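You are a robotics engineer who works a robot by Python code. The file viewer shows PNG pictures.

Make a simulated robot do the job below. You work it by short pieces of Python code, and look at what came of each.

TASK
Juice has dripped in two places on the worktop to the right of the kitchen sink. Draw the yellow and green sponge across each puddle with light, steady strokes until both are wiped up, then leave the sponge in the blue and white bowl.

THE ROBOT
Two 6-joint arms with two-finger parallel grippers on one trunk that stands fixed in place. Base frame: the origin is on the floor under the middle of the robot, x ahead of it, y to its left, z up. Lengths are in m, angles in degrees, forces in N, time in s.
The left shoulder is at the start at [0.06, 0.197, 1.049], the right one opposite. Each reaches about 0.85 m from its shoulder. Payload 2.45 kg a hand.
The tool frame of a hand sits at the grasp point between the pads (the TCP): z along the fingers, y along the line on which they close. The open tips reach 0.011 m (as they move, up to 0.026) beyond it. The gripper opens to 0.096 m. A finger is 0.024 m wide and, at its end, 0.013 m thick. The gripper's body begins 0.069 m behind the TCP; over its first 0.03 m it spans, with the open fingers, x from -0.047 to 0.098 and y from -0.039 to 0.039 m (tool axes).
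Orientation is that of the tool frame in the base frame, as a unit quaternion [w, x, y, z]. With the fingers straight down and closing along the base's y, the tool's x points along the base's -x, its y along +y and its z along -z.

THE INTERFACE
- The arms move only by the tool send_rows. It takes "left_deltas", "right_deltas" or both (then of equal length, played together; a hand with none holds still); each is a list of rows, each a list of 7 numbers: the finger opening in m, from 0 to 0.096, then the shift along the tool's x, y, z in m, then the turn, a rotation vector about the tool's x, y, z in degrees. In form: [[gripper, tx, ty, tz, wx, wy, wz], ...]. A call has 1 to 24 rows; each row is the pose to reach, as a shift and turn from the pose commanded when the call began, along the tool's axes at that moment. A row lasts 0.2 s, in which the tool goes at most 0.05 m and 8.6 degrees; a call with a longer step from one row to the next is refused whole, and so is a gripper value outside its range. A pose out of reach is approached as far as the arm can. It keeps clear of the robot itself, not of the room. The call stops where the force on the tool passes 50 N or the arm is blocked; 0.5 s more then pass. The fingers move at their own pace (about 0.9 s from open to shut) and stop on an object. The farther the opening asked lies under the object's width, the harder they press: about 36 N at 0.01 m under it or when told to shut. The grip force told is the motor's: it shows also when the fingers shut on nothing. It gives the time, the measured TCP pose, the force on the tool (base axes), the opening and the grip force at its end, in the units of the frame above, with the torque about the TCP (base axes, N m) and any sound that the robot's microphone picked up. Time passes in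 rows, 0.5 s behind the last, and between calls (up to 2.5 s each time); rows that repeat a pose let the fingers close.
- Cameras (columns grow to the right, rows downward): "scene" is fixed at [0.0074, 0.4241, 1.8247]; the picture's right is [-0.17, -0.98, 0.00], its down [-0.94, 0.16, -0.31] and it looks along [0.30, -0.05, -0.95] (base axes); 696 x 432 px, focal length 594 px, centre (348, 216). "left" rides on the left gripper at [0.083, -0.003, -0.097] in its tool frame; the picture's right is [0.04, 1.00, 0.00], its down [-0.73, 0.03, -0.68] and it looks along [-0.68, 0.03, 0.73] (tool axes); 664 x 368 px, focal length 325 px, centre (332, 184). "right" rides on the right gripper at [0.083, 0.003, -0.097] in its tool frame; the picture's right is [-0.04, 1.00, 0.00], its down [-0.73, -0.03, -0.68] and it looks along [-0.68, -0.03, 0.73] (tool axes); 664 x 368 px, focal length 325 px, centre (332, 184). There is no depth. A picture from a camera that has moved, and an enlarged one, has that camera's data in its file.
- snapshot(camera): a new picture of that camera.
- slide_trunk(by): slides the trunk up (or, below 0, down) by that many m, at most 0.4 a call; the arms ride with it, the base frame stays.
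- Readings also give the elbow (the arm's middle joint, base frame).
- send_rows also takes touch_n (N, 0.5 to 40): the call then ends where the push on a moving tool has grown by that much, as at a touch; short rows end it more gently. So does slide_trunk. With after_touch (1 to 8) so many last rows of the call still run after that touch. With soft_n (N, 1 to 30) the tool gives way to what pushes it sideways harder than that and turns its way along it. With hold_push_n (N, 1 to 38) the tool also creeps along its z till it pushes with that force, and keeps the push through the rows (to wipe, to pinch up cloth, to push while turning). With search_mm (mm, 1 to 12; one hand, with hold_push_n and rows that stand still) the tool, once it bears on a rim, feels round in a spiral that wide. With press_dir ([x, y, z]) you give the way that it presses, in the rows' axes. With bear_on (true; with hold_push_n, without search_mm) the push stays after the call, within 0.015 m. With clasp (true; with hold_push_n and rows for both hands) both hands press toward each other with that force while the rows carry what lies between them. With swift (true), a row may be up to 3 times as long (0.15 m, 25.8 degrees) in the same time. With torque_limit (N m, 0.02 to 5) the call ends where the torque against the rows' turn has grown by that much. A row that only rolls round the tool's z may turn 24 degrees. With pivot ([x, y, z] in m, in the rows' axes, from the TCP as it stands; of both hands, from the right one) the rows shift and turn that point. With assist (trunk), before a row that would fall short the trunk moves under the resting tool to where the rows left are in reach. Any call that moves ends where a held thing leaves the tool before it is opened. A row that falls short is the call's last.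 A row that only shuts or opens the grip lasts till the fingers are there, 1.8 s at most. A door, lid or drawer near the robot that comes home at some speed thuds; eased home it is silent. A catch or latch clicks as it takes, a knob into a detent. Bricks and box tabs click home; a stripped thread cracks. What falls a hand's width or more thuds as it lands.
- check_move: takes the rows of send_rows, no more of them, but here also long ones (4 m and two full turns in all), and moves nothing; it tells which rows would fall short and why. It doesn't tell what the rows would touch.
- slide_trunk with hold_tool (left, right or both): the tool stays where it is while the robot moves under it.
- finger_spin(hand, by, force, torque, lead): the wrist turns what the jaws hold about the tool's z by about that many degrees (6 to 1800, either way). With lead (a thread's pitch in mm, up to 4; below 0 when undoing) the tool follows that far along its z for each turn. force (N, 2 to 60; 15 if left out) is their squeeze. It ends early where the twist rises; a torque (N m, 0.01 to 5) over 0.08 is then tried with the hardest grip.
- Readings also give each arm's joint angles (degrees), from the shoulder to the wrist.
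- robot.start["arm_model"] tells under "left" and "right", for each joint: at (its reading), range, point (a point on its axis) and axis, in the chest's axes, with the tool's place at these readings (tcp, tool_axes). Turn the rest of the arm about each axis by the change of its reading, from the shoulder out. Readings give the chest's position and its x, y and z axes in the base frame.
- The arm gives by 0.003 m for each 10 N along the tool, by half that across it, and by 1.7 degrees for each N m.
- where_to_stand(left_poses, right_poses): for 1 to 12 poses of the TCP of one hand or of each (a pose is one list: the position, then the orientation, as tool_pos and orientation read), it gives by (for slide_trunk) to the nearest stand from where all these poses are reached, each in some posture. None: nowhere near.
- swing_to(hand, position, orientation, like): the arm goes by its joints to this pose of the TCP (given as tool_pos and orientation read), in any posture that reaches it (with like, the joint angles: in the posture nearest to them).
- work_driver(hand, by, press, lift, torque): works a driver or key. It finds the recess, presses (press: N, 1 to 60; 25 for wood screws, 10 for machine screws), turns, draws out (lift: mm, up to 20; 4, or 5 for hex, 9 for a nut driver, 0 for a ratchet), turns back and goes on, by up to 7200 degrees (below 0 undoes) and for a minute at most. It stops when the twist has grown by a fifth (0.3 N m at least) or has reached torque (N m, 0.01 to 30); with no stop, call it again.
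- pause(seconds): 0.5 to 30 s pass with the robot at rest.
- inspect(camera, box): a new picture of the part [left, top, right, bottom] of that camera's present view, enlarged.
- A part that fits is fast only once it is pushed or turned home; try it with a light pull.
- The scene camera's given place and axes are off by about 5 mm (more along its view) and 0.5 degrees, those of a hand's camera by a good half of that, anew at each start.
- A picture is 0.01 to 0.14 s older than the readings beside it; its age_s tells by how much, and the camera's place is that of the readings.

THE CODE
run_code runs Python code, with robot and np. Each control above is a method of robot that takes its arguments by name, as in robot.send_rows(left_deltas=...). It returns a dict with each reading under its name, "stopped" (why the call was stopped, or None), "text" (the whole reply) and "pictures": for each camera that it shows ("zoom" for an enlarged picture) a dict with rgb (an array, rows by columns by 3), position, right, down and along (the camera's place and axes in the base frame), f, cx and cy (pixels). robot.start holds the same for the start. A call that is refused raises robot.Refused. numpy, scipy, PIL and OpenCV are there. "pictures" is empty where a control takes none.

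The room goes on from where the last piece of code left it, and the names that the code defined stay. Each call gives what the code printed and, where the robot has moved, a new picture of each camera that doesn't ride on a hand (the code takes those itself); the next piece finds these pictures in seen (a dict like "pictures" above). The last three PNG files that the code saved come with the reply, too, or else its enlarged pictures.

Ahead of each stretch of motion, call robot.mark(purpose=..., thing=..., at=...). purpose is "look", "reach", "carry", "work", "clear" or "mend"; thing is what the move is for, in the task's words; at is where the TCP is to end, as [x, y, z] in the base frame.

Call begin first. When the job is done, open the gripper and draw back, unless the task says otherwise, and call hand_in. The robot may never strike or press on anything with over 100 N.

Request:
begin()

```text
The code runs in /workdir/runs/start0.
time: 0.0
left_tool_pos: [0.4044, 0.4761, 1.1616]
left_orientation: [-0.001, 0.001, 1.0, 0.0]
left_ft_force: [-0.2, 0.3, -0.3]
left_moment: [-0.03, -0.03, 0.03]
left_opening: 0.0961
left_grasp_force: 0.0
left_joint angles: [23.0, 11.3, 0.0, 67.4, -18.4, 93.0, -25.3]
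left_elbow: [0.1523, 0.3426, 1.3394]
right_tool_pos: [0.3668, 0.0585, 1.1782]
right_orientation: [0.0, -0.001, 1.0, 0.0]
right_ft_force: [0.0, -0.1, -0.1]
right_moment: [0.02, 0.02, -0.01]
right_opening: 0.0962
right_grasp_force: 0.1
right_joint angles: [-49.8, 28.0, 0.0, 76.3, -12.8, 91.3, 51.2]
right_elbow: [0.1816, -0.1574, 1.3592]
trunk travel left (down, up): [-0.524, 0.066]
chest position: [0.0011, -0.0005, 1.0476]
chest axes: [[1.0, 0.0, -0.0005], [0.0, 1.0, 0.0], [0.0005, 0.0, 1.0]]
at 0 s; pictures: scene
```

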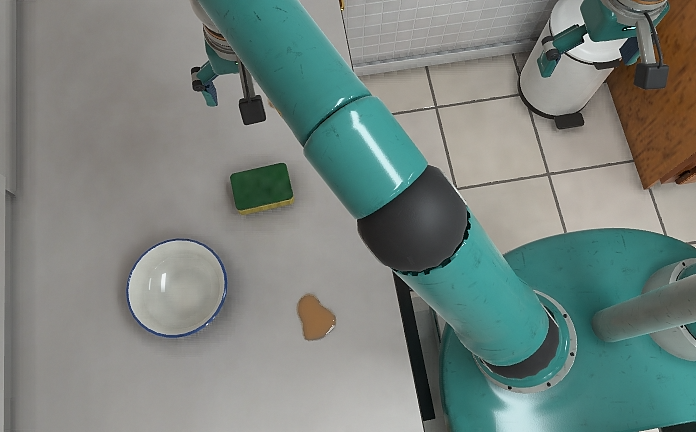

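```python
from PIL import Image
import json
print({k:v for k,v in robot.start.items() if k not in('pictures','text')})
P={}
for c in ['scene','left','right']:
    r=robot.snapshot(camera=c)
    p=r['pictures'][c];P[c]=p
    print(c,{k:v for k,v in p.items() if k!='rgb'})
    Image.fromarray(p['rgb']).resize((p['rgb'].shape[1]*2,p['rgb'].shape[0]*2),Image.LANCZOS).save(c+'.png')
```

```text
{'stopped': None, 'time': 0.0, 'left_tool_pos': [0.4044, 0.4761, 1.1616], 'left_orientation': [-0.001, 0.001, 1.0, 0.0], 'left_ft_force': [-0.2, 0.3, -0.3], 'left_moment': [-0.03, -0.03, 0.03], 'left_opening': 0.0961, 'left_grasp_force': 0.0, 'left_joint angles': [23.0, 11.3, 0.0, 67.4, -18.4, 93.0, -25.3], 'left_elbow': [0.1523, 0.3426, 1.3394], 'right_tool_pos': [0.3668, 0.0585, 1.1782], 'right_orientation': [0.0, -0.001, 1.0, 0.0], 'right_ft_force': [0.0, -0.1, -0.1], 'right_moment': [0.02, 0.02, -0.01], 'right_opening': 0.0962, 'right_grasp_force': 0.1, 'right_joint angles': [-49.8, 28.0, 0.0, 76.3, -12.8, 91.3, 51.2], 'right_elbow': [0.1816, -0.1574, 1.3592], 'trunk travel left (down, up)': [-0.524, 0.066], 'chest position': [0.0011, -0.0005, 1.0476], 'chest axes': [[1.0, 0.0, -0.0005], [0.0, 1.0, 0.0], [0.0005, 0.0, 1.0]], 'arm_model': {'left': {'at': [23.02, 11.28, 0.0, 67.44, -18.42, 92.99, -25.34], 'range': [[-129.0, 129.0], [-84.0, 118.0], [0.0, 0.0], [2.0, 147.0], [-164.0, 164.0], [-115.0, 115.0], [-172.0, 172.0]], 'point': [[0.0596, 0.1429, -0.147], [0.0595, 0.1971, 0.0015], [0.0776, 0.2381, 0.0914], [0.1517, 0.3442, 0.29], [0.2277, 0.3926, 0.3285], [0.4027, 0.4754, 0.3387], [0.4028, 0.4754, 0.2687]], 'axis': [[-0.0004, 0.3429, 0.9394], [-0.3909, 0.8646, -0.3157], [0.0, 0.0, 0.0], [-0.3909, 0.8646, -0.3157], [-0.9026, -0.4273, -0.0527], [-0.4279, 0.9038, -0.0002], [-0.0006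, 0.0, 1.0]], 'slides': [False, False, False, False, False, False, False], 'tcp': [0.4028, 0.4754, 0.1171], 'tool_axes': [[-1.0, 0.0002, -0.0006], [0.0002, 1.0, 0.0], [0.0006, 0.0, -1.0]]}, 'right': {'at': [-49.76, 27.98, 0.0, 76.28, -12.79, 91.27, 51.22], 'range': [[-129.0, 129.0], [-84.0, 118.0], [0.0, 0.0], [2.0, 147.0], [-164.0, 164.0], [-115.0, 115.0], [-172.0, 172.0]], 'point': [[0.0596, -0.143, -0.147], [0.0595, -0.1972, 0.0015], [0.0899, -0.1939, 0.0972], [0.1811, -0.1578, 0.313], [0.2439, -0.0922, 0.3497], [0.3653, 0.0589, 0.354], [0.3653, 0.0589, 0.284]], 'axis': [[0.0004, 0.3429, -0.9394], [-0.7634, 0.6068, 0.2212], [0.0, 0.0, 0.0], [-0.7634, 0.6068, 0.2212], [0.6261, 0.7794, 0.0226], [-0.7796, 0.6263, -0.0002], [0.0004, 0.0002, -1.0]], 'slides': [False, False, False, False, False, False, False], 'tcp': [0.3654, 0.059, 0.1324], 'tool_axes': [[-1.0, -0.0001, -0.0004], [-0.0001, 1.0, 0.0002], [0.0004, 0.0002, -1.0]]}}}
scene {'position': array([0.0074, 0.4241, 1.8247]), 'right': array([-0.1733, -0.9849,  0.    ]), 'down': array([-0.9369,  0.1648, -0.3082]), 'along': array([ 0.3035, -0.0534, -0.9513]), 'f': 593.5, 'cx': 348.0, 'cy': 216.0, 'age_s': 0.057}
left {'position': array([0.3216, 0.471 , 1.2585]), 'right': array([-3.940e-02,  9.992e-01,  3.000e-04]), 'down': array([0.7339, 0.0288, 0.6786]), 'along': array([ 0.6781,  0.0269, -0.7345]), 'f': 324.6, 'cx': 332.0, 'cy': 184.0, 'age_s': 0.018}
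right {'position': array([0.2835, 0.0625, 1.2736]), 'right': array([4.050e-02, 9.992e-01, 7.000e-04]), 'down': array([ 0.735 , -0.0302,  0.6774]), 'along': array([ 0.6769, -0.027 , -0.7356]), 'f': 324.6, 'cx': 332.0, 'cy': 184.0, 'age_s': 0.033}
at 0 s; pictures: scene.png, left.png, right.png
```

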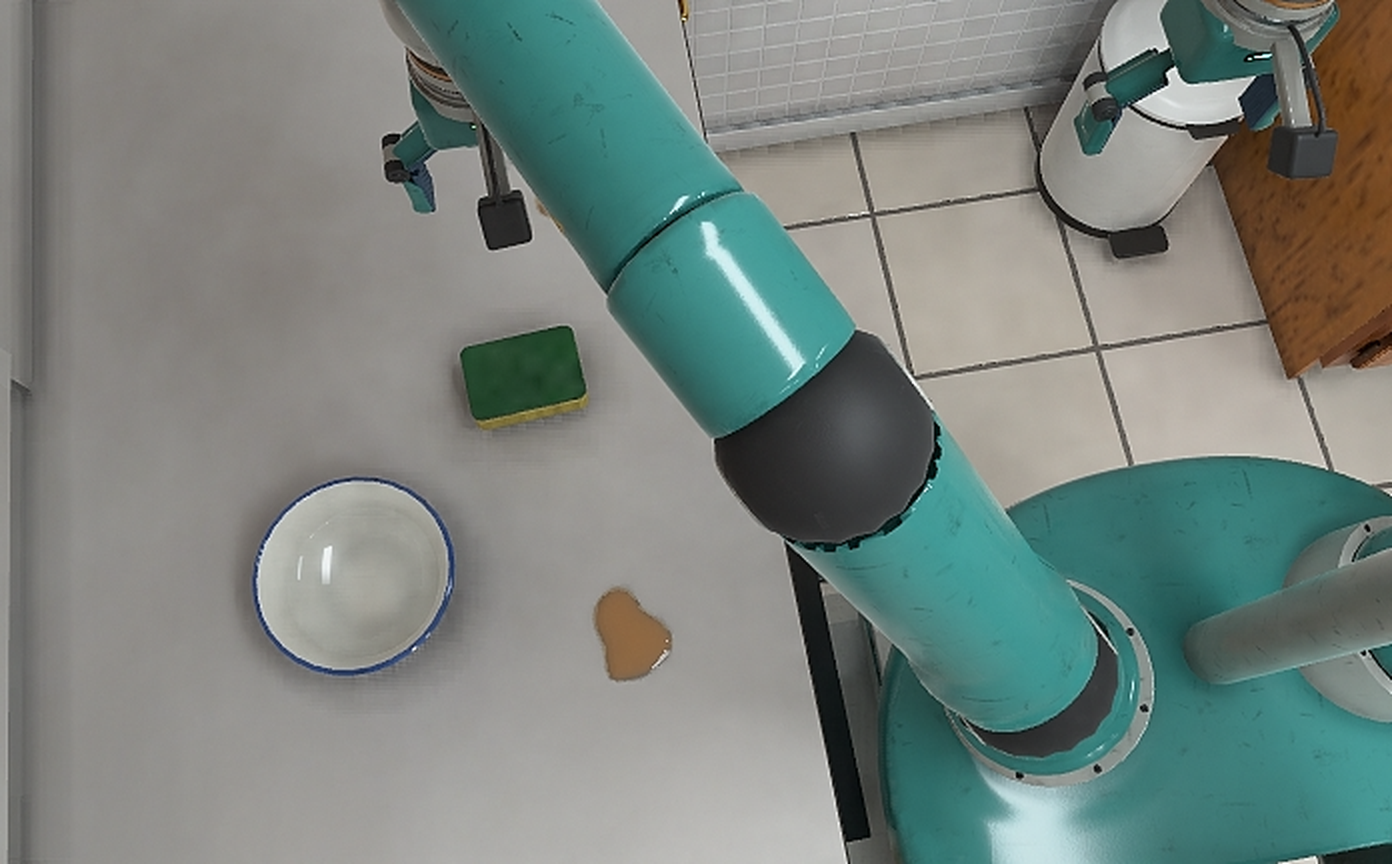

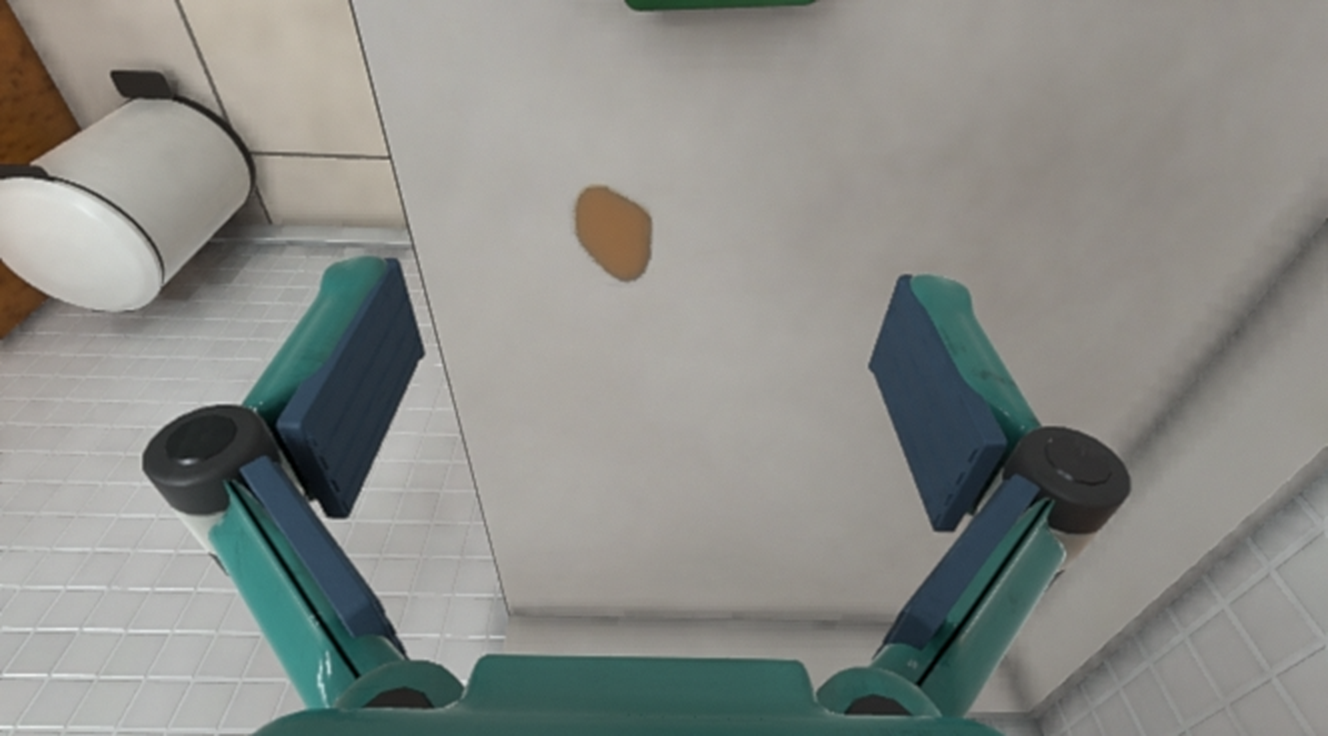

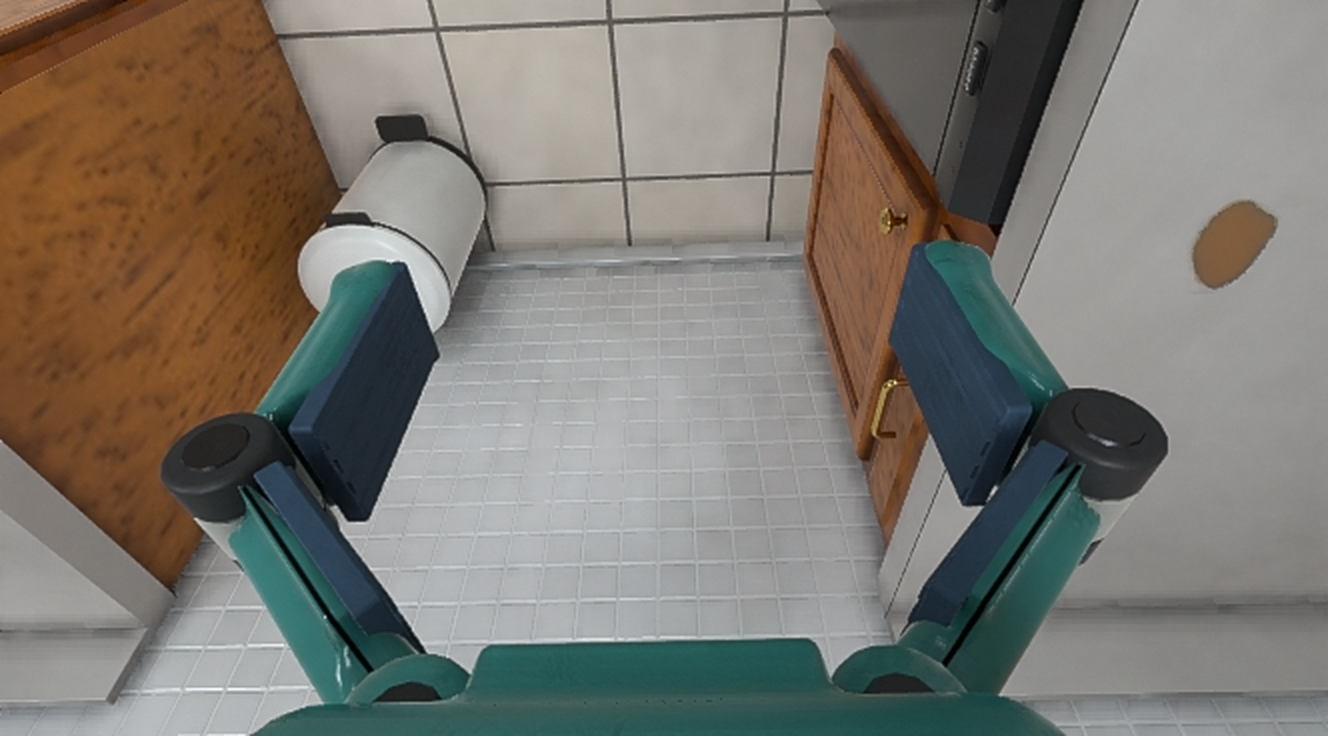

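```python
import cv2
def ray(p,u,v):
    d=np.array(p['along'])+np.array(p['right'])*(u-p['cx'])/p['f']+np.array(p['down'])*(v-p['cy'])/p['f']
    return np.array(p['position']),d/np.linalg.norm(d)
def onz(p,u,v,z):
    o,d=ray(p,u,v);return o+d*(z-o[2])/d[2]
def tri(rs):
    A=np.zeros((3,3));b=np.zeros(3)
    for o,d in rs:
        M=np.eye(3)-np.outer(d,d);A+=M;b+=M@o
    x=np.linalg.solve(A,b)
    return x,[np.linalg.norm(np.cross(x-o,d)) for o,d in rs]
def proj(p,X):
    d=np.array(X)-p['position'];z=d@p['along']
    return p['cx']+p['f']*(d@p['right'])/z,p['cy']+p['f']*(d@p['down'])/z
def juice(p,box):
    im=p['rgb'].astype(int);m=((im[...,0]-im[...,2])>35)&(im[...,0]>im[...,1]+12)
    mm=np.zeros_like(m);l,t,r,b=box;mm[t:b,l:r]=m[t:b,l:r]
    return mm
ml=juice(P['left'],(270,80,340,150));mr=juice(P['right'],(580,90,650,155));ms=juice(P['scene'],(285,280,345,350))
cl=np.argwhere(ml).mean(0)[::-1]+.5;cr=np.argwhere(mr).mean(0)[::-1]+.5
print(cl,cr,tri([ray(P['left'],*cl),ray(P['right'],*cr)]))
Z={}
for n,b in dict(sp=[215,145,315,230],bowl=[110,225,250,350],pud=[280,280,355,355]).items():
    r=robot.inspect(camera='scene',box=b);Z[n]=r['pictures']['zoom'];print({k:v for k,v in Z[n].items() if k!='rgb'},Z[n]['rgb'].shape)
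    Image.fromarray(Z[n]['rgb']).save(n+'.png')
```

```text
[306.77136076 115.57041139] [615.55079962 121.34571966] (array([0.54327028, 0.44695653, 0.88399172]), [np.float64(0.0025684022802779614), np.float64(0.002568402280277939)])
{'position': array([0.0074, 0.4241, 1.8247]), 'right': array([-0.1733, -0.9849,  0.    ]), 'down': array([-0.9369,  0.1648, -0.3082]), 'along': array([ 0.3035, -0.0534, -0.9513]), 'f': 3016.1, 'cx': 769.8, 'cy': 360.8, 'age_s': 0.057} (432, 696, 3)
{'position': array([0.0074, 0.4241, 1.8247]), 'right': array([-0.1733, -0.9849,  0.    ]), 'down': array([-0.9369,  0.1648, -0.3082]), 'along': array([ 0.3035, -0.0534, -0.9513]), 'f': 2051.0, 'cx': 928.6, 'cy': -31.1, 'age_s': 0.057} (432, 696, 3)
{'position': array([0.0074, 0.4241, 1.8247]), 'right': array([-0.1733, -0.9849,  0.    ]), 'down': array([-0.9369,  0.1648, -0.3082]), 'along': array([ 0.3035, -0.0534, -0.9513]), 'f': 3418.3, 'cx': 523.7, 'cy': -368.6, 'age_s': 0.057} (432, 696, 3)
at 0 s; pictures: sp.png, bowl.png, pud.png
```

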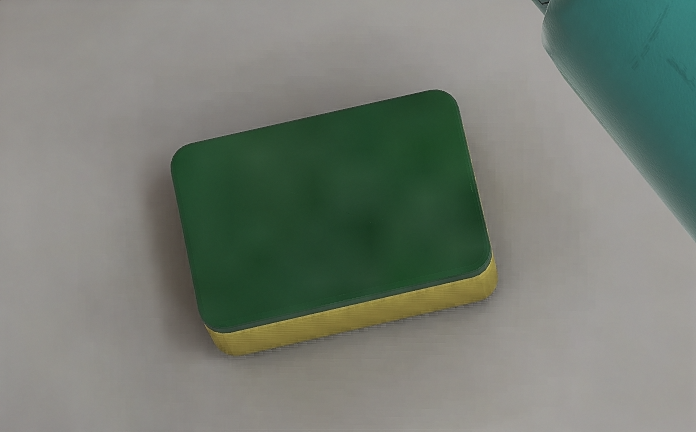

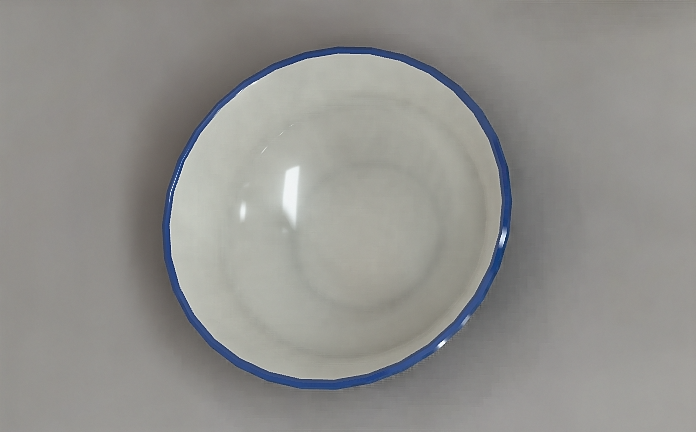

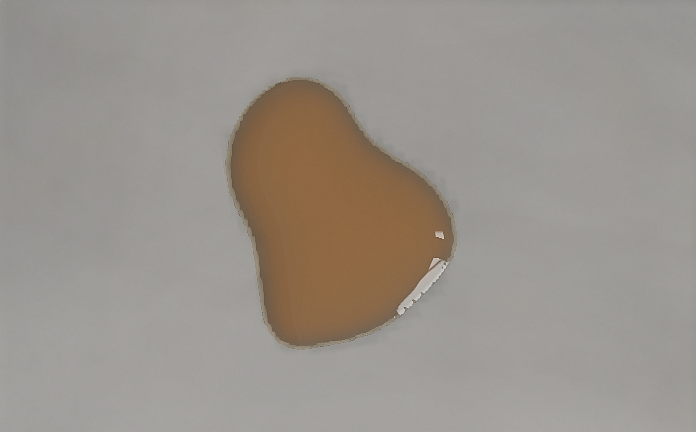

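```python
np.set_printoptions(precision=4,suppress=True)
for zt in (0.875,0.885,0.90):
    print('zt',zt)
    c=[onz(Z['sp'],u,v,zt+.03) for u,v in [(166,149),(454,85),(497,269),(203,337)]]
    print(np.array(c),np.mean(c,0),[np.linalg.norm(c[i]-c[(i+1)%4]) for i in range(4)])
    print('bottom',onz(Z['sp'],235,356,zt),onz(Z['sp'],485,301,zt))
    print('left cam sponge far edge',onz(P['left'],316,5,zt+.03),onz(P['left'],405,2,zt+.03))
    for nm,p,m in(('A',P['scene'],ms),('Bl',P['left'],ml),('Br',P['right'],mr)):
        pts=np.array([onz(p,u+.5,v+.5,zt) for v,u in np.argwhere(m)]);print(nm,pts.mean(0),pts.min(0),pts.max(0))
    print('edge',onz(P['scene'],341,12,zt),onz(P['scene'],423,430,zt),onz(P['left'],176,0,zt),onz(P['left'],255,305,zt),onz(P['right'],568,0,zt),onz(P['right'],444,305,zt))
    print('back',onz(P['left'],255,306,zt),onz(P['left'],440,312,zt))
im=Z['bowl']['rgb'].astype(int);m=(im[...,2]-im[...,0]>35)
for z in(0.93,0.95,0.97):
    pts=np.array([onz(Z['bowl'],u+.5,v+.5,z)[:2] for v,u in np.argwhere(m)])
    A=np.c_[2*pts,np.ones(len(pts))];s=np.linalg.lstsq(A,(pts**2).sum(1),rcond=None)[0];print(z,s[:2],np.sqrt(s[2]+s[0]**2+s[1]**2))
print(onz(Z['bowl'],367,236,0.89),onz(Z['bowl'],294,236,0.89))
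r=robot.inspect(camera='left',box=[280,0,440,60]);Image.fromarray(r['pictures']['zoom']['rgb']).save('a.png')
r=robot.inspect(camera='scene',box=[240,80,320,140]);Image.fromarray(r['pictures']['zoom']['rgb']).save('b.png');Z['b']=r['pictures']['zoom']
```

```text
zt 0.875
[[0.4071 0.5549 0.905 ]
 [0.4132 0.4586 0.905 ]
 [0.3469 0.454  0.905 ]
 [0.3403 0.5505 0.905 ]] [0.3769 0.5045 0.905 ] [np.float64(0.09645140248639397), np.float64(0.0664792796247641), np.float64(0.0966604957534733), np.float64(0.06690088970339743)]
bottom [0.3427 0.5449 0.875 ] [0.3475 0.4606 0.875 ]
left cam sponge far edge [0.4094 0.4588 0.905 ] [0.4033 0.5457 0.905 ]
A [0.1519 0.4527 0.875 ] [0.1191 0.4214 0.875 ] [0.1904 0.477  0.875 ]
Bl [0.5521 0.4463 0.875 ] [0.5197 0.4217 0.875 ] [0.5888 0.4702 0.875 ]
Br [0.5465 0.4547 0.875 ] [0.5146 0.4306 0.875 ] [0.583  0.4779 0.875 ]
edge [0.7124 0.3135 0.875 ] [-0.0429  0.3182  0.875 ] [0.4179 0.3101 0.875 ] [1.0868 0.3122 0.875 ] [0.3867 0.3177 0.875 ] [1.08   0.3155 0.875 ]
back [1.092  0.3116 0.875 ] [1.1057 0.7756 0.875 ]
zt 0.885
[[0.4027 0.5535 0.915 ]
 [0.4088 0.4583 0.915 ]
 [0.3432 0.4537 0.915 ]
 [0.3367 0.5491 0.915 ]] [0.3728 0.5036 0.915 ] [np.float64(0.0954026757006335), np.float64(0.0657564430516994), np.float64(0.09560949547345296), np.float64(0.0661734689172346)]
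bottom [0.3392 0.5437 0.885 ] [0.3439 0.4602 0.885 ]
left cam sponge far edge [0.4069 0.4592 0.915 ] [0.401  0.5435 0.915 ]
A [0.1504 0.4524 0.885 ] [0.1179 0.4215 0.885 ] [0.1884 0.4765 0.885 ]
Bl [0.5461 0.4469 0.885 ] [0.5145 0.423  0.885 ] [0.5818 0.4702 0.885 ]
Br [0.5399 0.4449 0.885 ] [0.5088 0.4214 0.885 ] [0.5755 0.4674 0.885 ]
edge [0.705  0.3147 0.885 ] [-0.0423  0.3193  0.885 ] [0.4154 0.3143 0.885 ] [1.0669 0.3164 0.885 ] [0.3841 0.3113 0.885 ] [1.06   0.3092 0.885 ]
back [1.0719 0.3158 0.885 ] [1.0852 0.7676 0.885 ]
zt 0.9
[[0.3962 0.5513 0.93  ]
 [0.4022 0.4577 0.93  ]
 [0.3377 0.4532 0.93  ]
 [0.3313 0.547  0.93  ]] [0.3668 0.5023 0.93  ] [np.float64(0.09382958552199272), np.float64(0.06467218819210226), np.float64(0.09403299505342237), np.float64(0.06508233773799037)]
bottom [0.3339 0.5418 0.9   ] [0.3385 0.4596 0.9   ]
left cam sponge far edge [0.4032 0.4597 0.93  ] [0.3975 0.5404 0.93  ]
A [0.1481 0.452  0.9   ] [0.1161 0.4215 0.9   ] [0.1855 0.4756 0.9   ]
Bl [0.5371 0.4479 0.9   ] [0.5068 0.4249 0.9   ] [0.5713 0.4702 0.9   ]
Br [0.53   0.4301 0.9   ] [0.5001 0.4075 0.9   ] [0.5642 0.4518 0.9   ]
edge [0.6939 0.3164 0.9   ] [-0.0415  0.321   0.9   ] [0.4116 0.3206 0.9   ] [1.037  0.3226 0.9   ] [0.3802 0.3017 0.9   ] [1.0301 0.2997 0.9   ]
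back [1.0418 0.322  0.9   ] [1.0546 0.7557 0.9   ]
0.93 [0.2264 0.6508] 0.07481111710545026
0.95 [0.2215 0.6457] 0.07313879974531542
0.97 [0.2166 0.6406] 0.07146648238518659
[0.2232 0.6482 0.89  ] [0.2291 0.6813 0.89  ]
at 0 s; pictures: a.png, b.png
```

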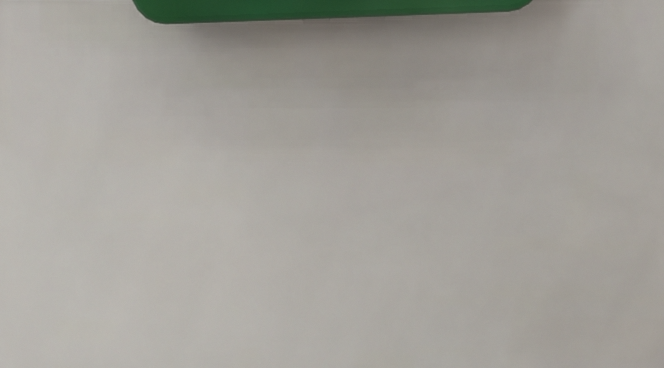

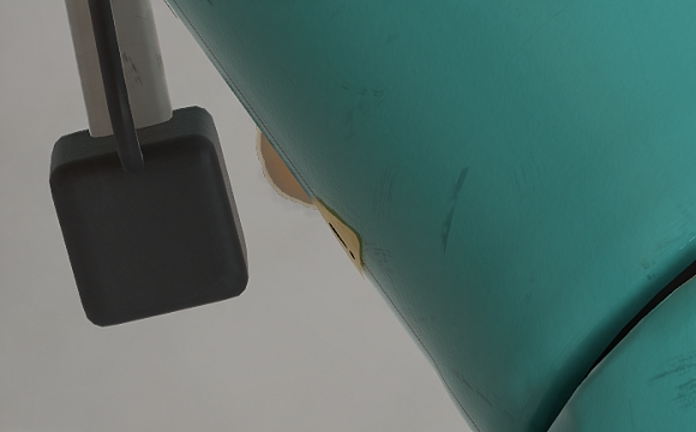

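```python
from scipy.spatial.transform import Rotation as Rot, Slerp
def Rq(q): return Rot.from_quat([q[1],q[2],q[3],q[0]])
def qR(R): q=R.as_quat();return [float(q[3]),float(q[0]),float(q[1]),float(q[2])]
R0=Rot.from_matrix(np.diag([-1,1,-1.]))
def Ryaw(a): return Rot.from_euler('z',a,degrees=True)*R0
RG=Ryaw(93.8)
last=robot.start
def rows_from(p0,Rs,poses):
    out=[]
    for g,p,R in poses:
        out.append([float(g)]+[float(x) for x in Rs.inv().apply(np.array(p)-p0)]+[float(x) for x in (Rs.inv()*R).as_rotvec(degrees=True)])
    return out
def cur(): return np.array(last['left_tool_pos']),Rq(last['left_orientation'])
def ease(n,a=0.3):
    t=np.linspace(0,1,1001);v=np.minimum(1,np.minimum(t,1-t)/a);s=np.cumsum(v);s/=s[-1]
    return np.interp(np.arange(1,n+1)/n,t,s)
def show(r):
    print({k:v for k,v in r.items() if (k.startswith('left') or k in('stopped','time','chest position') or 'sound' in k)})
poses=[[0.373,0.504,0.913],[0.63,0.447,0.913],[0.46,0.447,0.913],[0.24,0.45,0.913],[0.07,0.45,0.913],[0.222,0.646,0.93],[0.222,0.646,1.05]]
print(robot.where_to_stand(left_poses=[p+qR(RG) for p in poses])['text'])
p0,Rs=cur()
print(robot.check_move(left_deltas=rows_from(p0,Rs,[(0.096,p,RG) for p in [[0.373,0.504,1.0]]+poses]))['text'])
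```

```text
by: None
left hand would fall short: row 3 (row 3: the arm is stretched; short by 0.004 m and 0.0 degrees; another posture of the arm reaches the last pose; with assist the robot looks for a place from which the rows are in reach)
at 0 s; pictures: scene
```

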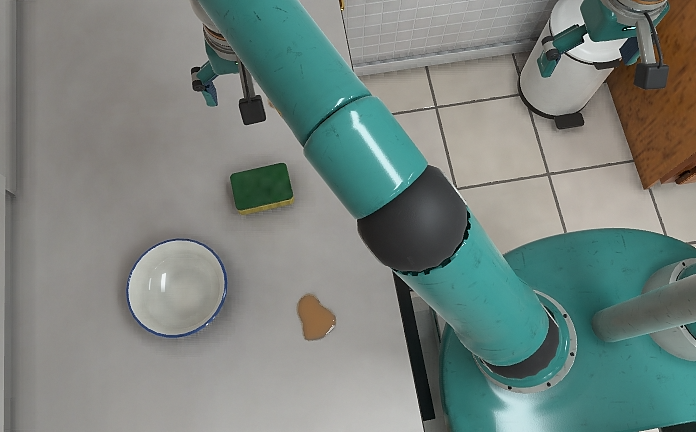

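```python
print(robot.check_move(left_deltas=rows_from(p0,Rs,[(0.096,p,RG) for p in [[0.373,0.504,1.0],[0.373,0.504,0.913],[0.612,0.447,0.913],[0.07,0.45,0.913],[0.222,0.646,1.03],[0.222,0.646,0.93]]]))['text'])
def line(p0,Ra,p1,Rb,n,g0,g1=None,a=0.3):
    g1=g0 if g1 is None else g1
    sl=Slerp([0,1],Rot.concatenate([Ra,Rb]))
    return [(g0+(g1-g0)*s,np.array(p0)+(np.array(p1)-p0)*s,sl(min(1,s))) for s in ease(n,a)]
tgt=np.array([0.373,0.503,0.985])
robot.mark(purpose='reach',thing='yellow and green sponge',at=[0.373,0.503,0.913])
last=robot.send_rows(left_deltas=rows_from(p0,Rs,line(p0,Rs,tgt,RG,15,0.096,a=0.22)));show(last)
L1=robot.snapshot(camera='left')['pictures']['left']
Image.fromarray(L1['rgb']).resize((1328,736),Image.LANCZOS).save('left.png')
```

```text
every row is in reach
{'stopped': None, 'time': 4.0, 'left_tool_pos': [0.3722, 0.5015, 0.9871], 'left_orientation': [-0.002, 0.731, -0.682, -0.001], 'left_ft_force': [-0.6, -0.7, 0.2], 'left_moment': [-0.02, 0.03, -0.01], 'left_opening': 0.0961, 'left_grasp_force': 0.1, 'left_joint angles': [36.5, 12.4, 0.0, 97.4, -18.9, 59.0, 65.6], 'left_elbow': [0.1459, 0.3667, 1.3245], "left joints allow a turn about the tool's z of": [230.0, -100.0], 'chest position': [0.0011, -0.0005, 1.0476]}
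at 4 s; pictures: scene, left.png
```

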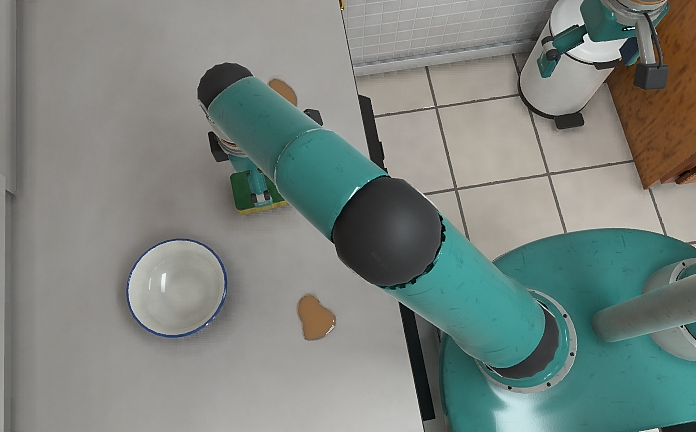

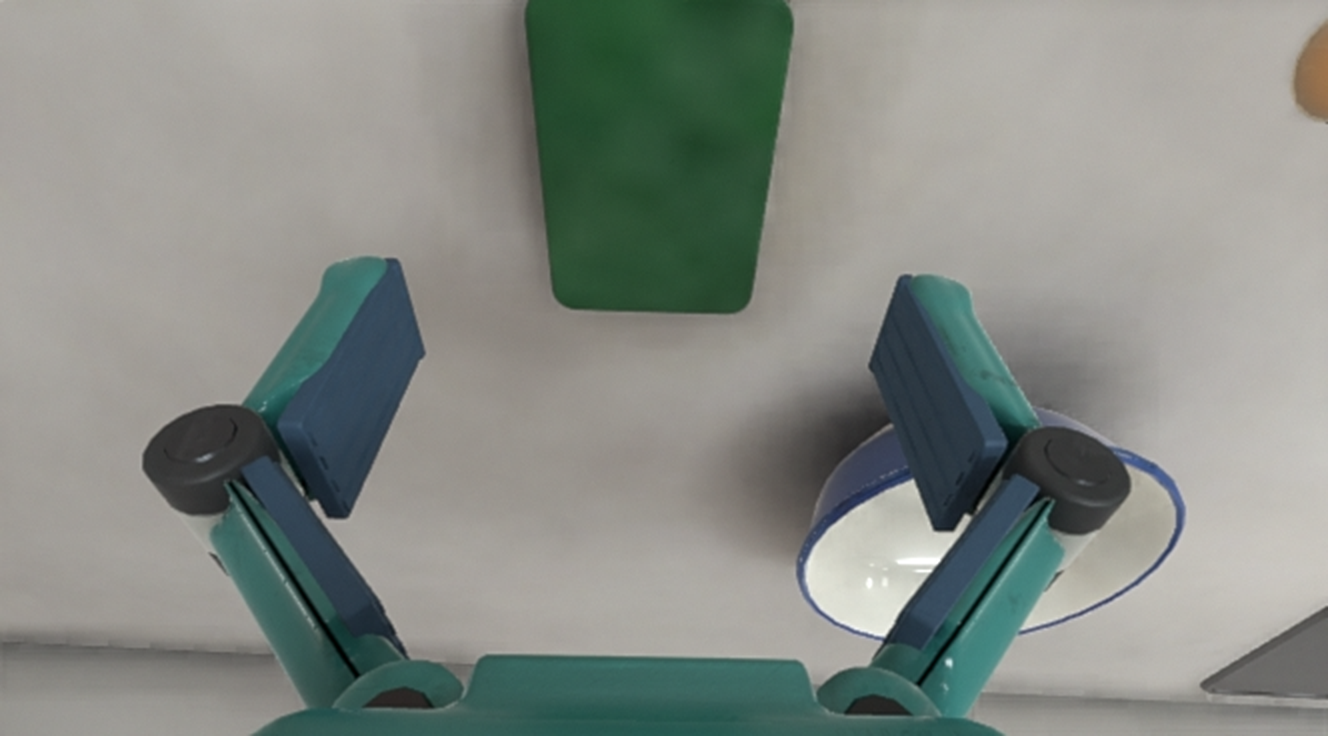

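```python
for z in (0.905,0.91,0.915,0.92):
    c=np.array([onz(L1,u/2,v/2,z) for u,v in [(526,20),(794,22),(752,295),(552,290),(650,311)]])
    loc=RG.inv().apply(c-[0.373,0.503,z]);print(z,loc[:,:2].round(4).tolist(),'w',loc[1,1]-loc[0,1],loc[2,1]-loc[3,1])
    c=np.array([onz(Z['sp'],u,v,z) for u,v in [(310,117),(350,298),(184,240),(472,175)]])
    print('   scene',RG.inv().apply(c-[0.373,0.503,z])[:,:2].round(4).tolist())
    c=np.array([onz(P['left'],u,v,z) for u,v in [(360,4.5)]])
    print('   L0',RG.inv().apply(c-[0.373,0.503,z])[:,:2].round(4).tolist())
rim=[(801,570),(815,530),(850,497),(895,474),(1140,457),(1170,480),(1181,515),(1160,560),(1110,598),(1040,628),(870,636),(825,615)]
for z in(0.93,0.94,0.95,0.96,0.97):
    pts=np.array([onz(L1,u/2,v/2,z)[:2] for u,v in rim])
    A=np.c_[2*pts,np.ones(len(pts))];s=np.linalg.lstsq(A,(pts**2).sum(1),rcond=None)[0];print(z,s[:2],np.sqrt(s[2]+s[0]**2+s[1]**2))
S1=seen['scene']
r=robot.inspect(camera='scene',box=[250,65,320,120]);Z['B']=r['pictures']['zoom']
mB=juice(Z['B'],(0,0,696,432));mA=juice(Z['pud'],(0,0,696,432));mA1=juice(L1,(630,0,664,80))
for zt in(0.875,0.88,0.885,0.89):
    for nm,p,m in(('B',Z['B'],mB),('A',Z['pud'],mA),('A1',L1,mA1)):
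        pts=np.array([onz(p,u+.5,v+.5,zt) for v,u in np.argwhere(m)[::3]]);print(zt,nm,pts.min(0),pts.max(0))
```

```text
0.905 [[0.0371, -0.036], [0.0396, 0.0312], [-0.0452, 0.0321], [-0.0462, -0.0357], [-0.0537, -0.0024]] w 0.06722201197512088 0.06783838562851352
   scene [[-0.0015, -0.0373], [-0.0011, 0.0277], [-0.0495, -0.0047], [0.0461, -0.0046]]
   L0 [[0.0033, -0.0341]]
0.91 [[0.0385, -0.035], [0.0409, 0.0303], [-0.0416, 0.0311], [-0.0425, -0.0348], [-0.0498, -0.0024]] w 0.06534009674625414 0.06593921469826397
   scene [[-0.0011, -0.0351], [-0.0008, 0.0296], [-0.0489, -0.0027], [0.0461, -0.0025]]
   L0 [[0.0037, -0.0329]]
0.915 [[0.0398, -0.0341], [0.0422, 0.0293], [-0.0379, 0.0302], [-0.0388, -0.0339], [-0.0459, -0.0024]] w 0.06345818151738733 0.06404004376801443
   scene [[-0.0008, -0.0329], [-0.0004, 0.0314], [-0.0484, -0.0006], [0.0462, -0.0005]]
   L0 [[0.004, -0.0316]]
0.92 [[0.0412, -0.0332], [0.0434, 0.0284], [-0.0342, 0.0292], [-0.0351, -0.0329], [-0.042, -0.0024]] w 0.06157626628852059 0.0621408728377649
   scene [[-0.0005, -0.0307], [-0.0001, 0.0333], [-0.0478, 0.0014], [0.0462, 0.0015]]
   L0 [[0.0044, -0.0304]]
0.93 [0.2142 0.6612] 0.08046164047613741
0.94 [0.2251 0.6453] 0.07522325242430591
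0.95 [0.236  0.6295] 0.06998486437247678
0.96 [0.2468 0.6136] 0.06474647632064075
0.97 [0.2577 0.5978] 0.05950808826881232
0.875 B [0.5303 0.4247 0.875 ] [0.5915 0.4703 0.875 ]
0.875 A [0.1187 0.4207 0.875 ] [0.1913 0.4781 0.875 ]
0.875 A1 [0.1614 0.452  0.875 ] [0.1847 0.478  0.875 ]
0.88 B [0.5276 0.4247 0.88  ] [0.5884 0.4701 0.88  ]
0.88 A [0.1181 0.4207 0.88  ] [0.1903 0.4778 0.88  ]
0.88 A1 [0.1667 0.4512 0.88  ] [0.1894 0.4766 0.88  ]
0.885 B [0.5248 0.4247 0.885 ] [0.5853 0.4698 0.885 ]
0.885 A [0.1175 0.4208 0.885 ] [0.1893 0.4775 0.885 ]
0.885 A1 [0.1719 0.4503 0.885 ] [0.1941 0.4751 0.885 ]
0.89 B [0.5221 0.4247 0.89  ] [0.5822 0.4696 0.89  ]
0.89 A [0.1169 0.4208 0.89  ] [0.1884 0.4772 0.89  ]
0.89 A1 [0.1772 0.4495 0.89  ] [0.1988 0.4737 0.89  ]
at 4 s; pictures: 017_zoom.png
```

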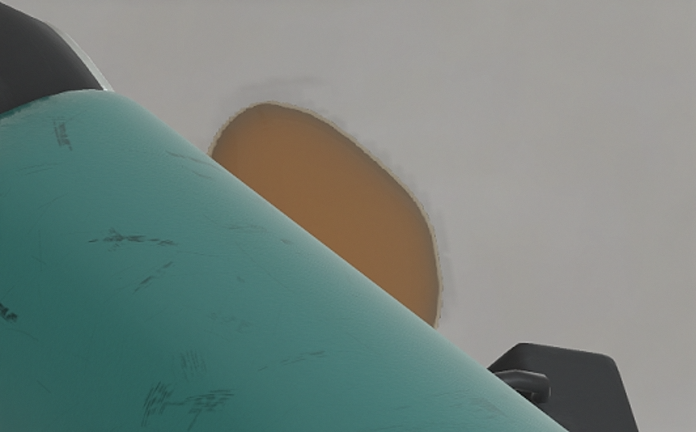

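```python
p0,Rs=cur()
G=np.array([0.375,0.5045,0.911])
robot.mark(purpose='reach',thing='yellow and green sponge',at=G.tolist())
ps=line(p0,Rs,G,RG,6,0.096,0.084)+[(0.057,G,RG)]
last=robot.send_rows(left_deltas=rows_from(p0,Rs,ps));show(last)
L2=robot.snapshot(camera='left')['pictures']['left']
Image.fromarray(L2['rgb']).resize((1328,736),Image.LANCZOS).save('left.png')
r=robot.inspect(camera='scene',box=[215,145,315,230]);Image.fromarray(r['pictures']['zoom']['rgb']).save('a.png')
r=robot.snapshot(camera='right');Image.fromarray(r['pictures']['right']['rgb']).save('b.png')
```

```text
{'stopped': None, 'time': 6.3, 'left_tool_pos': [0.3762, 0.505, 0.9137], 'left_orientation': [0.003, 0.731, -0.683, 0.001], 'left_ft_force': [-0.7, 0.9, 1.0], 'left_moment': [0.04, 0.02, 0.03], 'left_opening': 0.0578, 'left_grasp_force': 4.4, 'left_joint angles': [39.5, 19.6, 0.0, 101.2, -20.6, 48.4, 66.6], 'left_elbow': [0.1711, 0.3879, 1.3003], "left joints allow a turn about the tool's z of": [240.0, -100.0], 'chest position': [0.0009, -0.0006, 1.0477]}
at 6 s; pictures: scene, left.png, a.png, b.png
```

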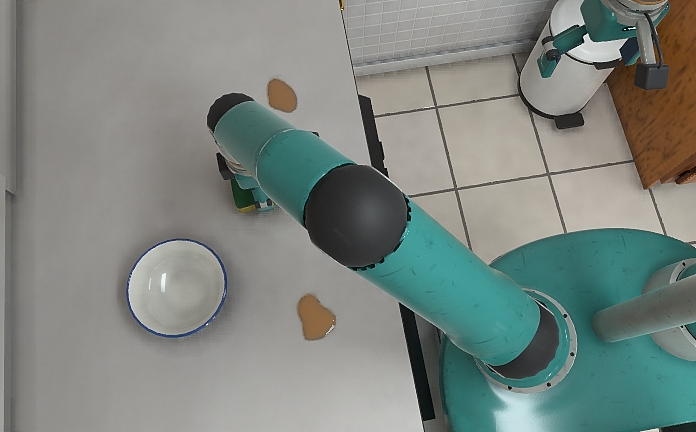

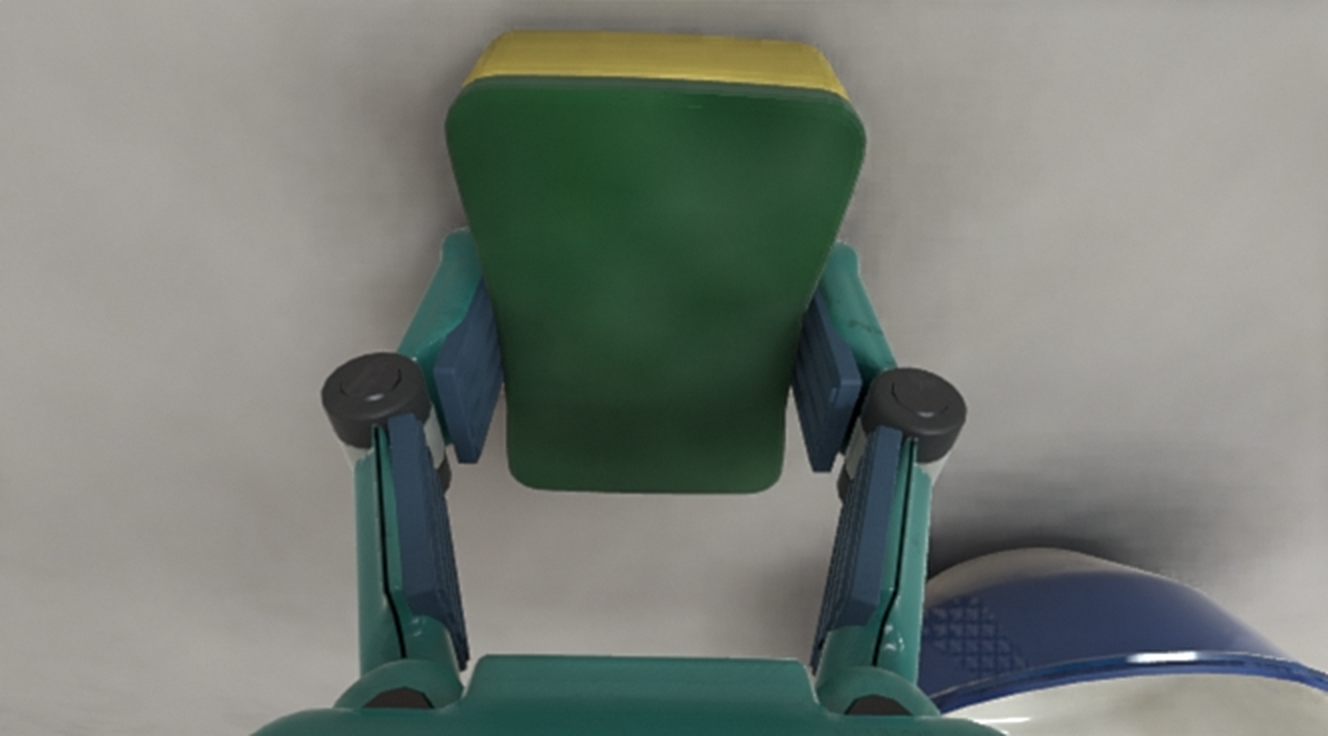

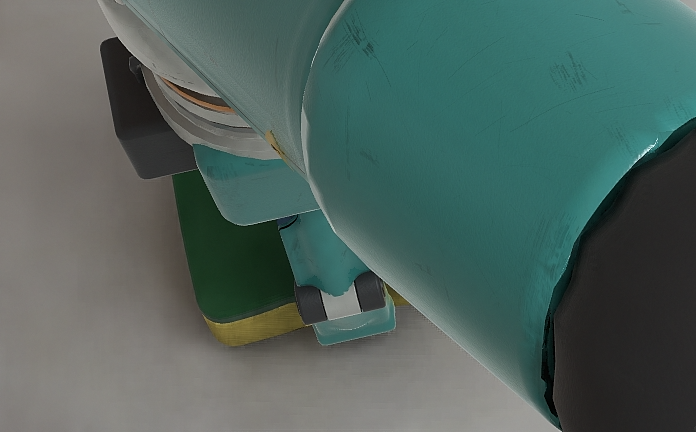

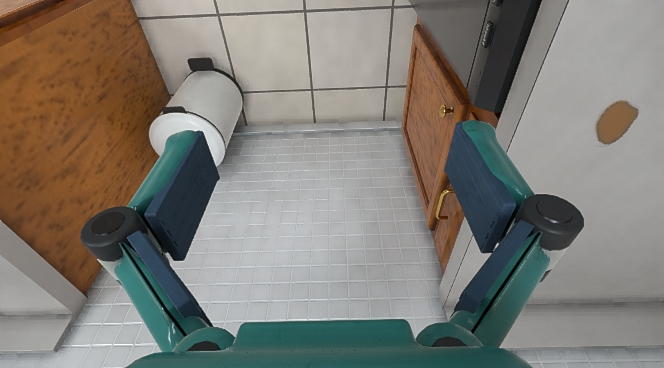

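```python
GR=0.051
p0,Rs=cur()
T=np.array([0.472,0.447,p0[2]+0.0005])
robot.mark(purpose='carry',thing='yellow and green sponge',at=T.tolist())
ps=[(GR,p0,Rs)]
n=10
for i,s in enumerate(ease(n,0.45)):
    t=(i+1)/n
    ps.append((GR,p0+(T-p0)*s+np.array([0,0,0.025*np.sin(np.pi*t)]),Rs))
last=robot.send_rows(left_deltas=rows_from(p0,Rs,ps));show(last)
L3=robot.snapshot(camera='left')['pictures']['left']
Image.fromarray(L3['rgb']).resize((1328,736),Image.LANCZOS).save('left.png')
r=robot.inspect(camera='right',box=[540,0,664,160]);Image.fromarray(r['pictures']['zoom']['rgb']).save('b.png')
```

```text
{'stopped': None, 'time': 9.1, 'left_tool_pos': [0.4712, 0.4471, 0.9134], 'left_orientation': [0.001, 0.731, -0.682, 0.004], 'left_ft_force': [-0.3, 0.8, 2.3], 'left_moment': [-0.01, 0.01, -0.01], 'left_opening': 0.0524, 'left_grasp_force': 5.7, 'left_joint angles': [26.6, 28.8, 0.0, 90.3, -22.0, 53.6, 79.2], 'left_elbow': [0.2317, 0.3725, 1.2792], "left joints allow a turn about the tool's z of": [250.0, -90.0], 'chest position': [0.0007, -0.0006, 1.0477]}
at 9 s; pictures: scene, left.png, b.png
```

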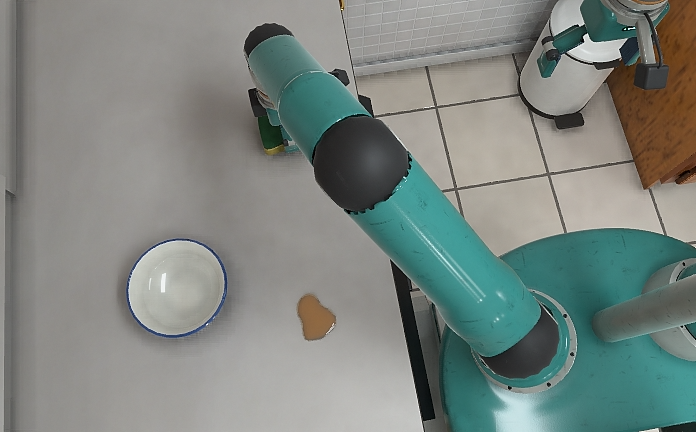

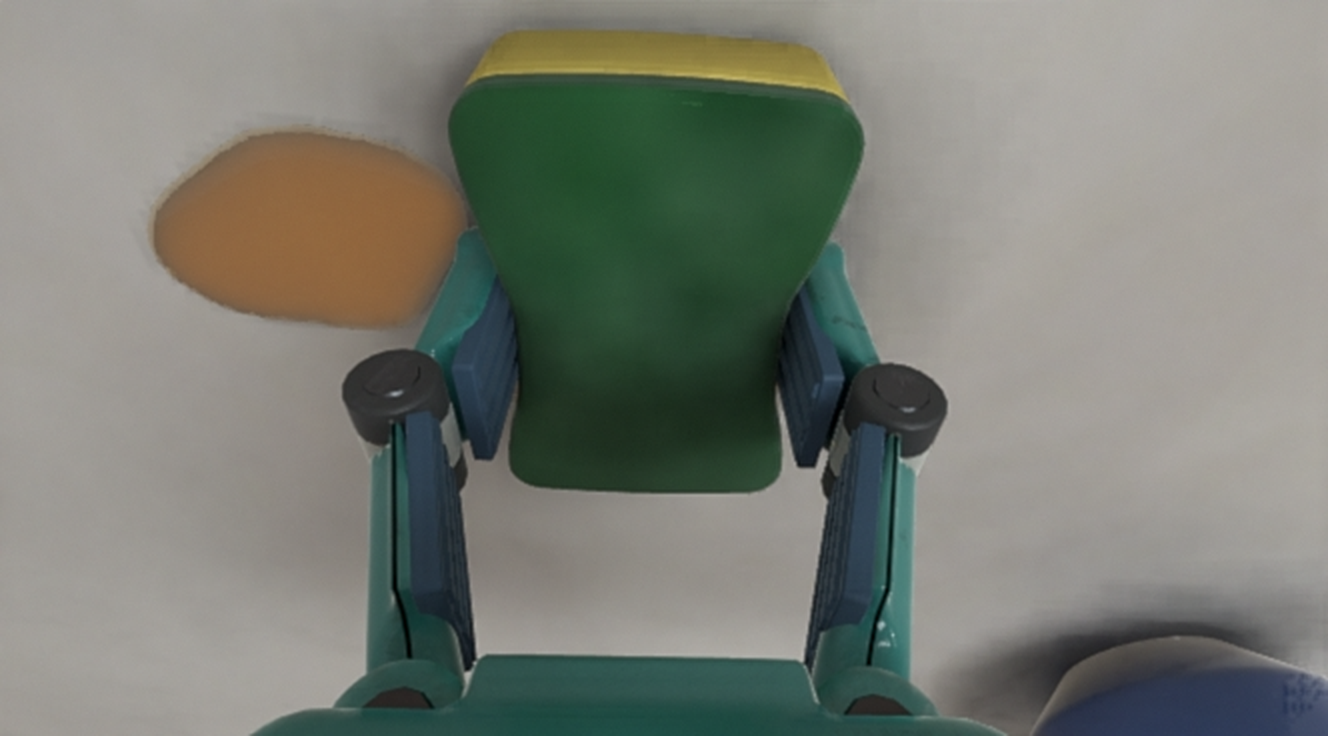

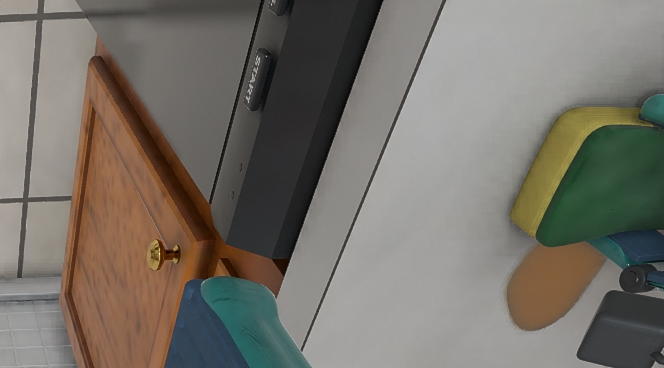

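```python
m=juice(L3,(60,50,236,180));pts=np.array([onz(L3,u+.5,v+.5,0.882) for v,u in np.argwhere(m)[::2]]);print(pts.min(0),pts.max(0))
p0,Rs=cur()
E=np.array([0.614,0.447,p0[2]]);B=np.array([0.468,0.447,p0[2]])
robot.mark(purpose='work',thing='far juice puddle',at=B.tolist())
ps=line(p0,Rs,E,Rs,12,GR,a=0.15)+line(E,Rs,B,Rs,12,GR,a=0.15)
last=robot.send_rows(left_deltas=rows_from(p0,Rs,ps),hold_push_n=4);print(last['text'])
L4=robot.snapshot(camera='left')['pictures']['left']
Image.fromarray(L4['rgb']).resize((1328,736),Image.LANCZOS).save('left.png')
r=robot.inspect(camera='right',box=[540,40,664,200]);Image.fromarray(r['pictures']['zoom']['rgb']).save('b.png')
```

```text
[0.5171 0.4245 0.882 ] [0.5881 0.4754 0.882 ]
time: 14.3
left_tool_pos: [0.4683, 0.4463, 0.9126]
left_orientation: [-0.001, 0.731, -0.682, 0.004]
left_ft_force: [2.3, 0.8, 3.3]
left_moment: [0.0, -0.05, 0.0]
left_opening: 0.0524
left_grasp_force: 5.4
left_joint angles: [26.8, 28.3, 0.0, 91.4, -22.0, 52.7, 79.3]
left_elbow: [0.229, 0.3754, 1.2808]
right_tool_pos: [0.3665, 0.0601, 1.1785]
right_orientation: [-0.001, -0.001, 1.0, 0.0]
right_ft_force: [0.3, -0.3, 0.5]
right_moment: [-0.03, 0.03, -0.01]
right_opening: 0.0962
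right_grasp_force: 0.1
right_joint angles: [-49.8, 28.0, 0.0, 76.3, -12.8, 91.3, 51.2]
right_elbow: [0.1816, -0.1574, 1.3592]
left joints allow a turn about the tool's z of: [250.0, -90.0]
trunk travel left (down, up): [-0.524, 0.066]
chest position: [0.0012, -0.0006, 1.0476]
chest axes: [[1.0, 0.0, -0.0005], [0.0, 1.0, 0.0001], [0.0005, -0.0001, 1.0]]
at 14 s; pictures: scene, left.png, b.png
```

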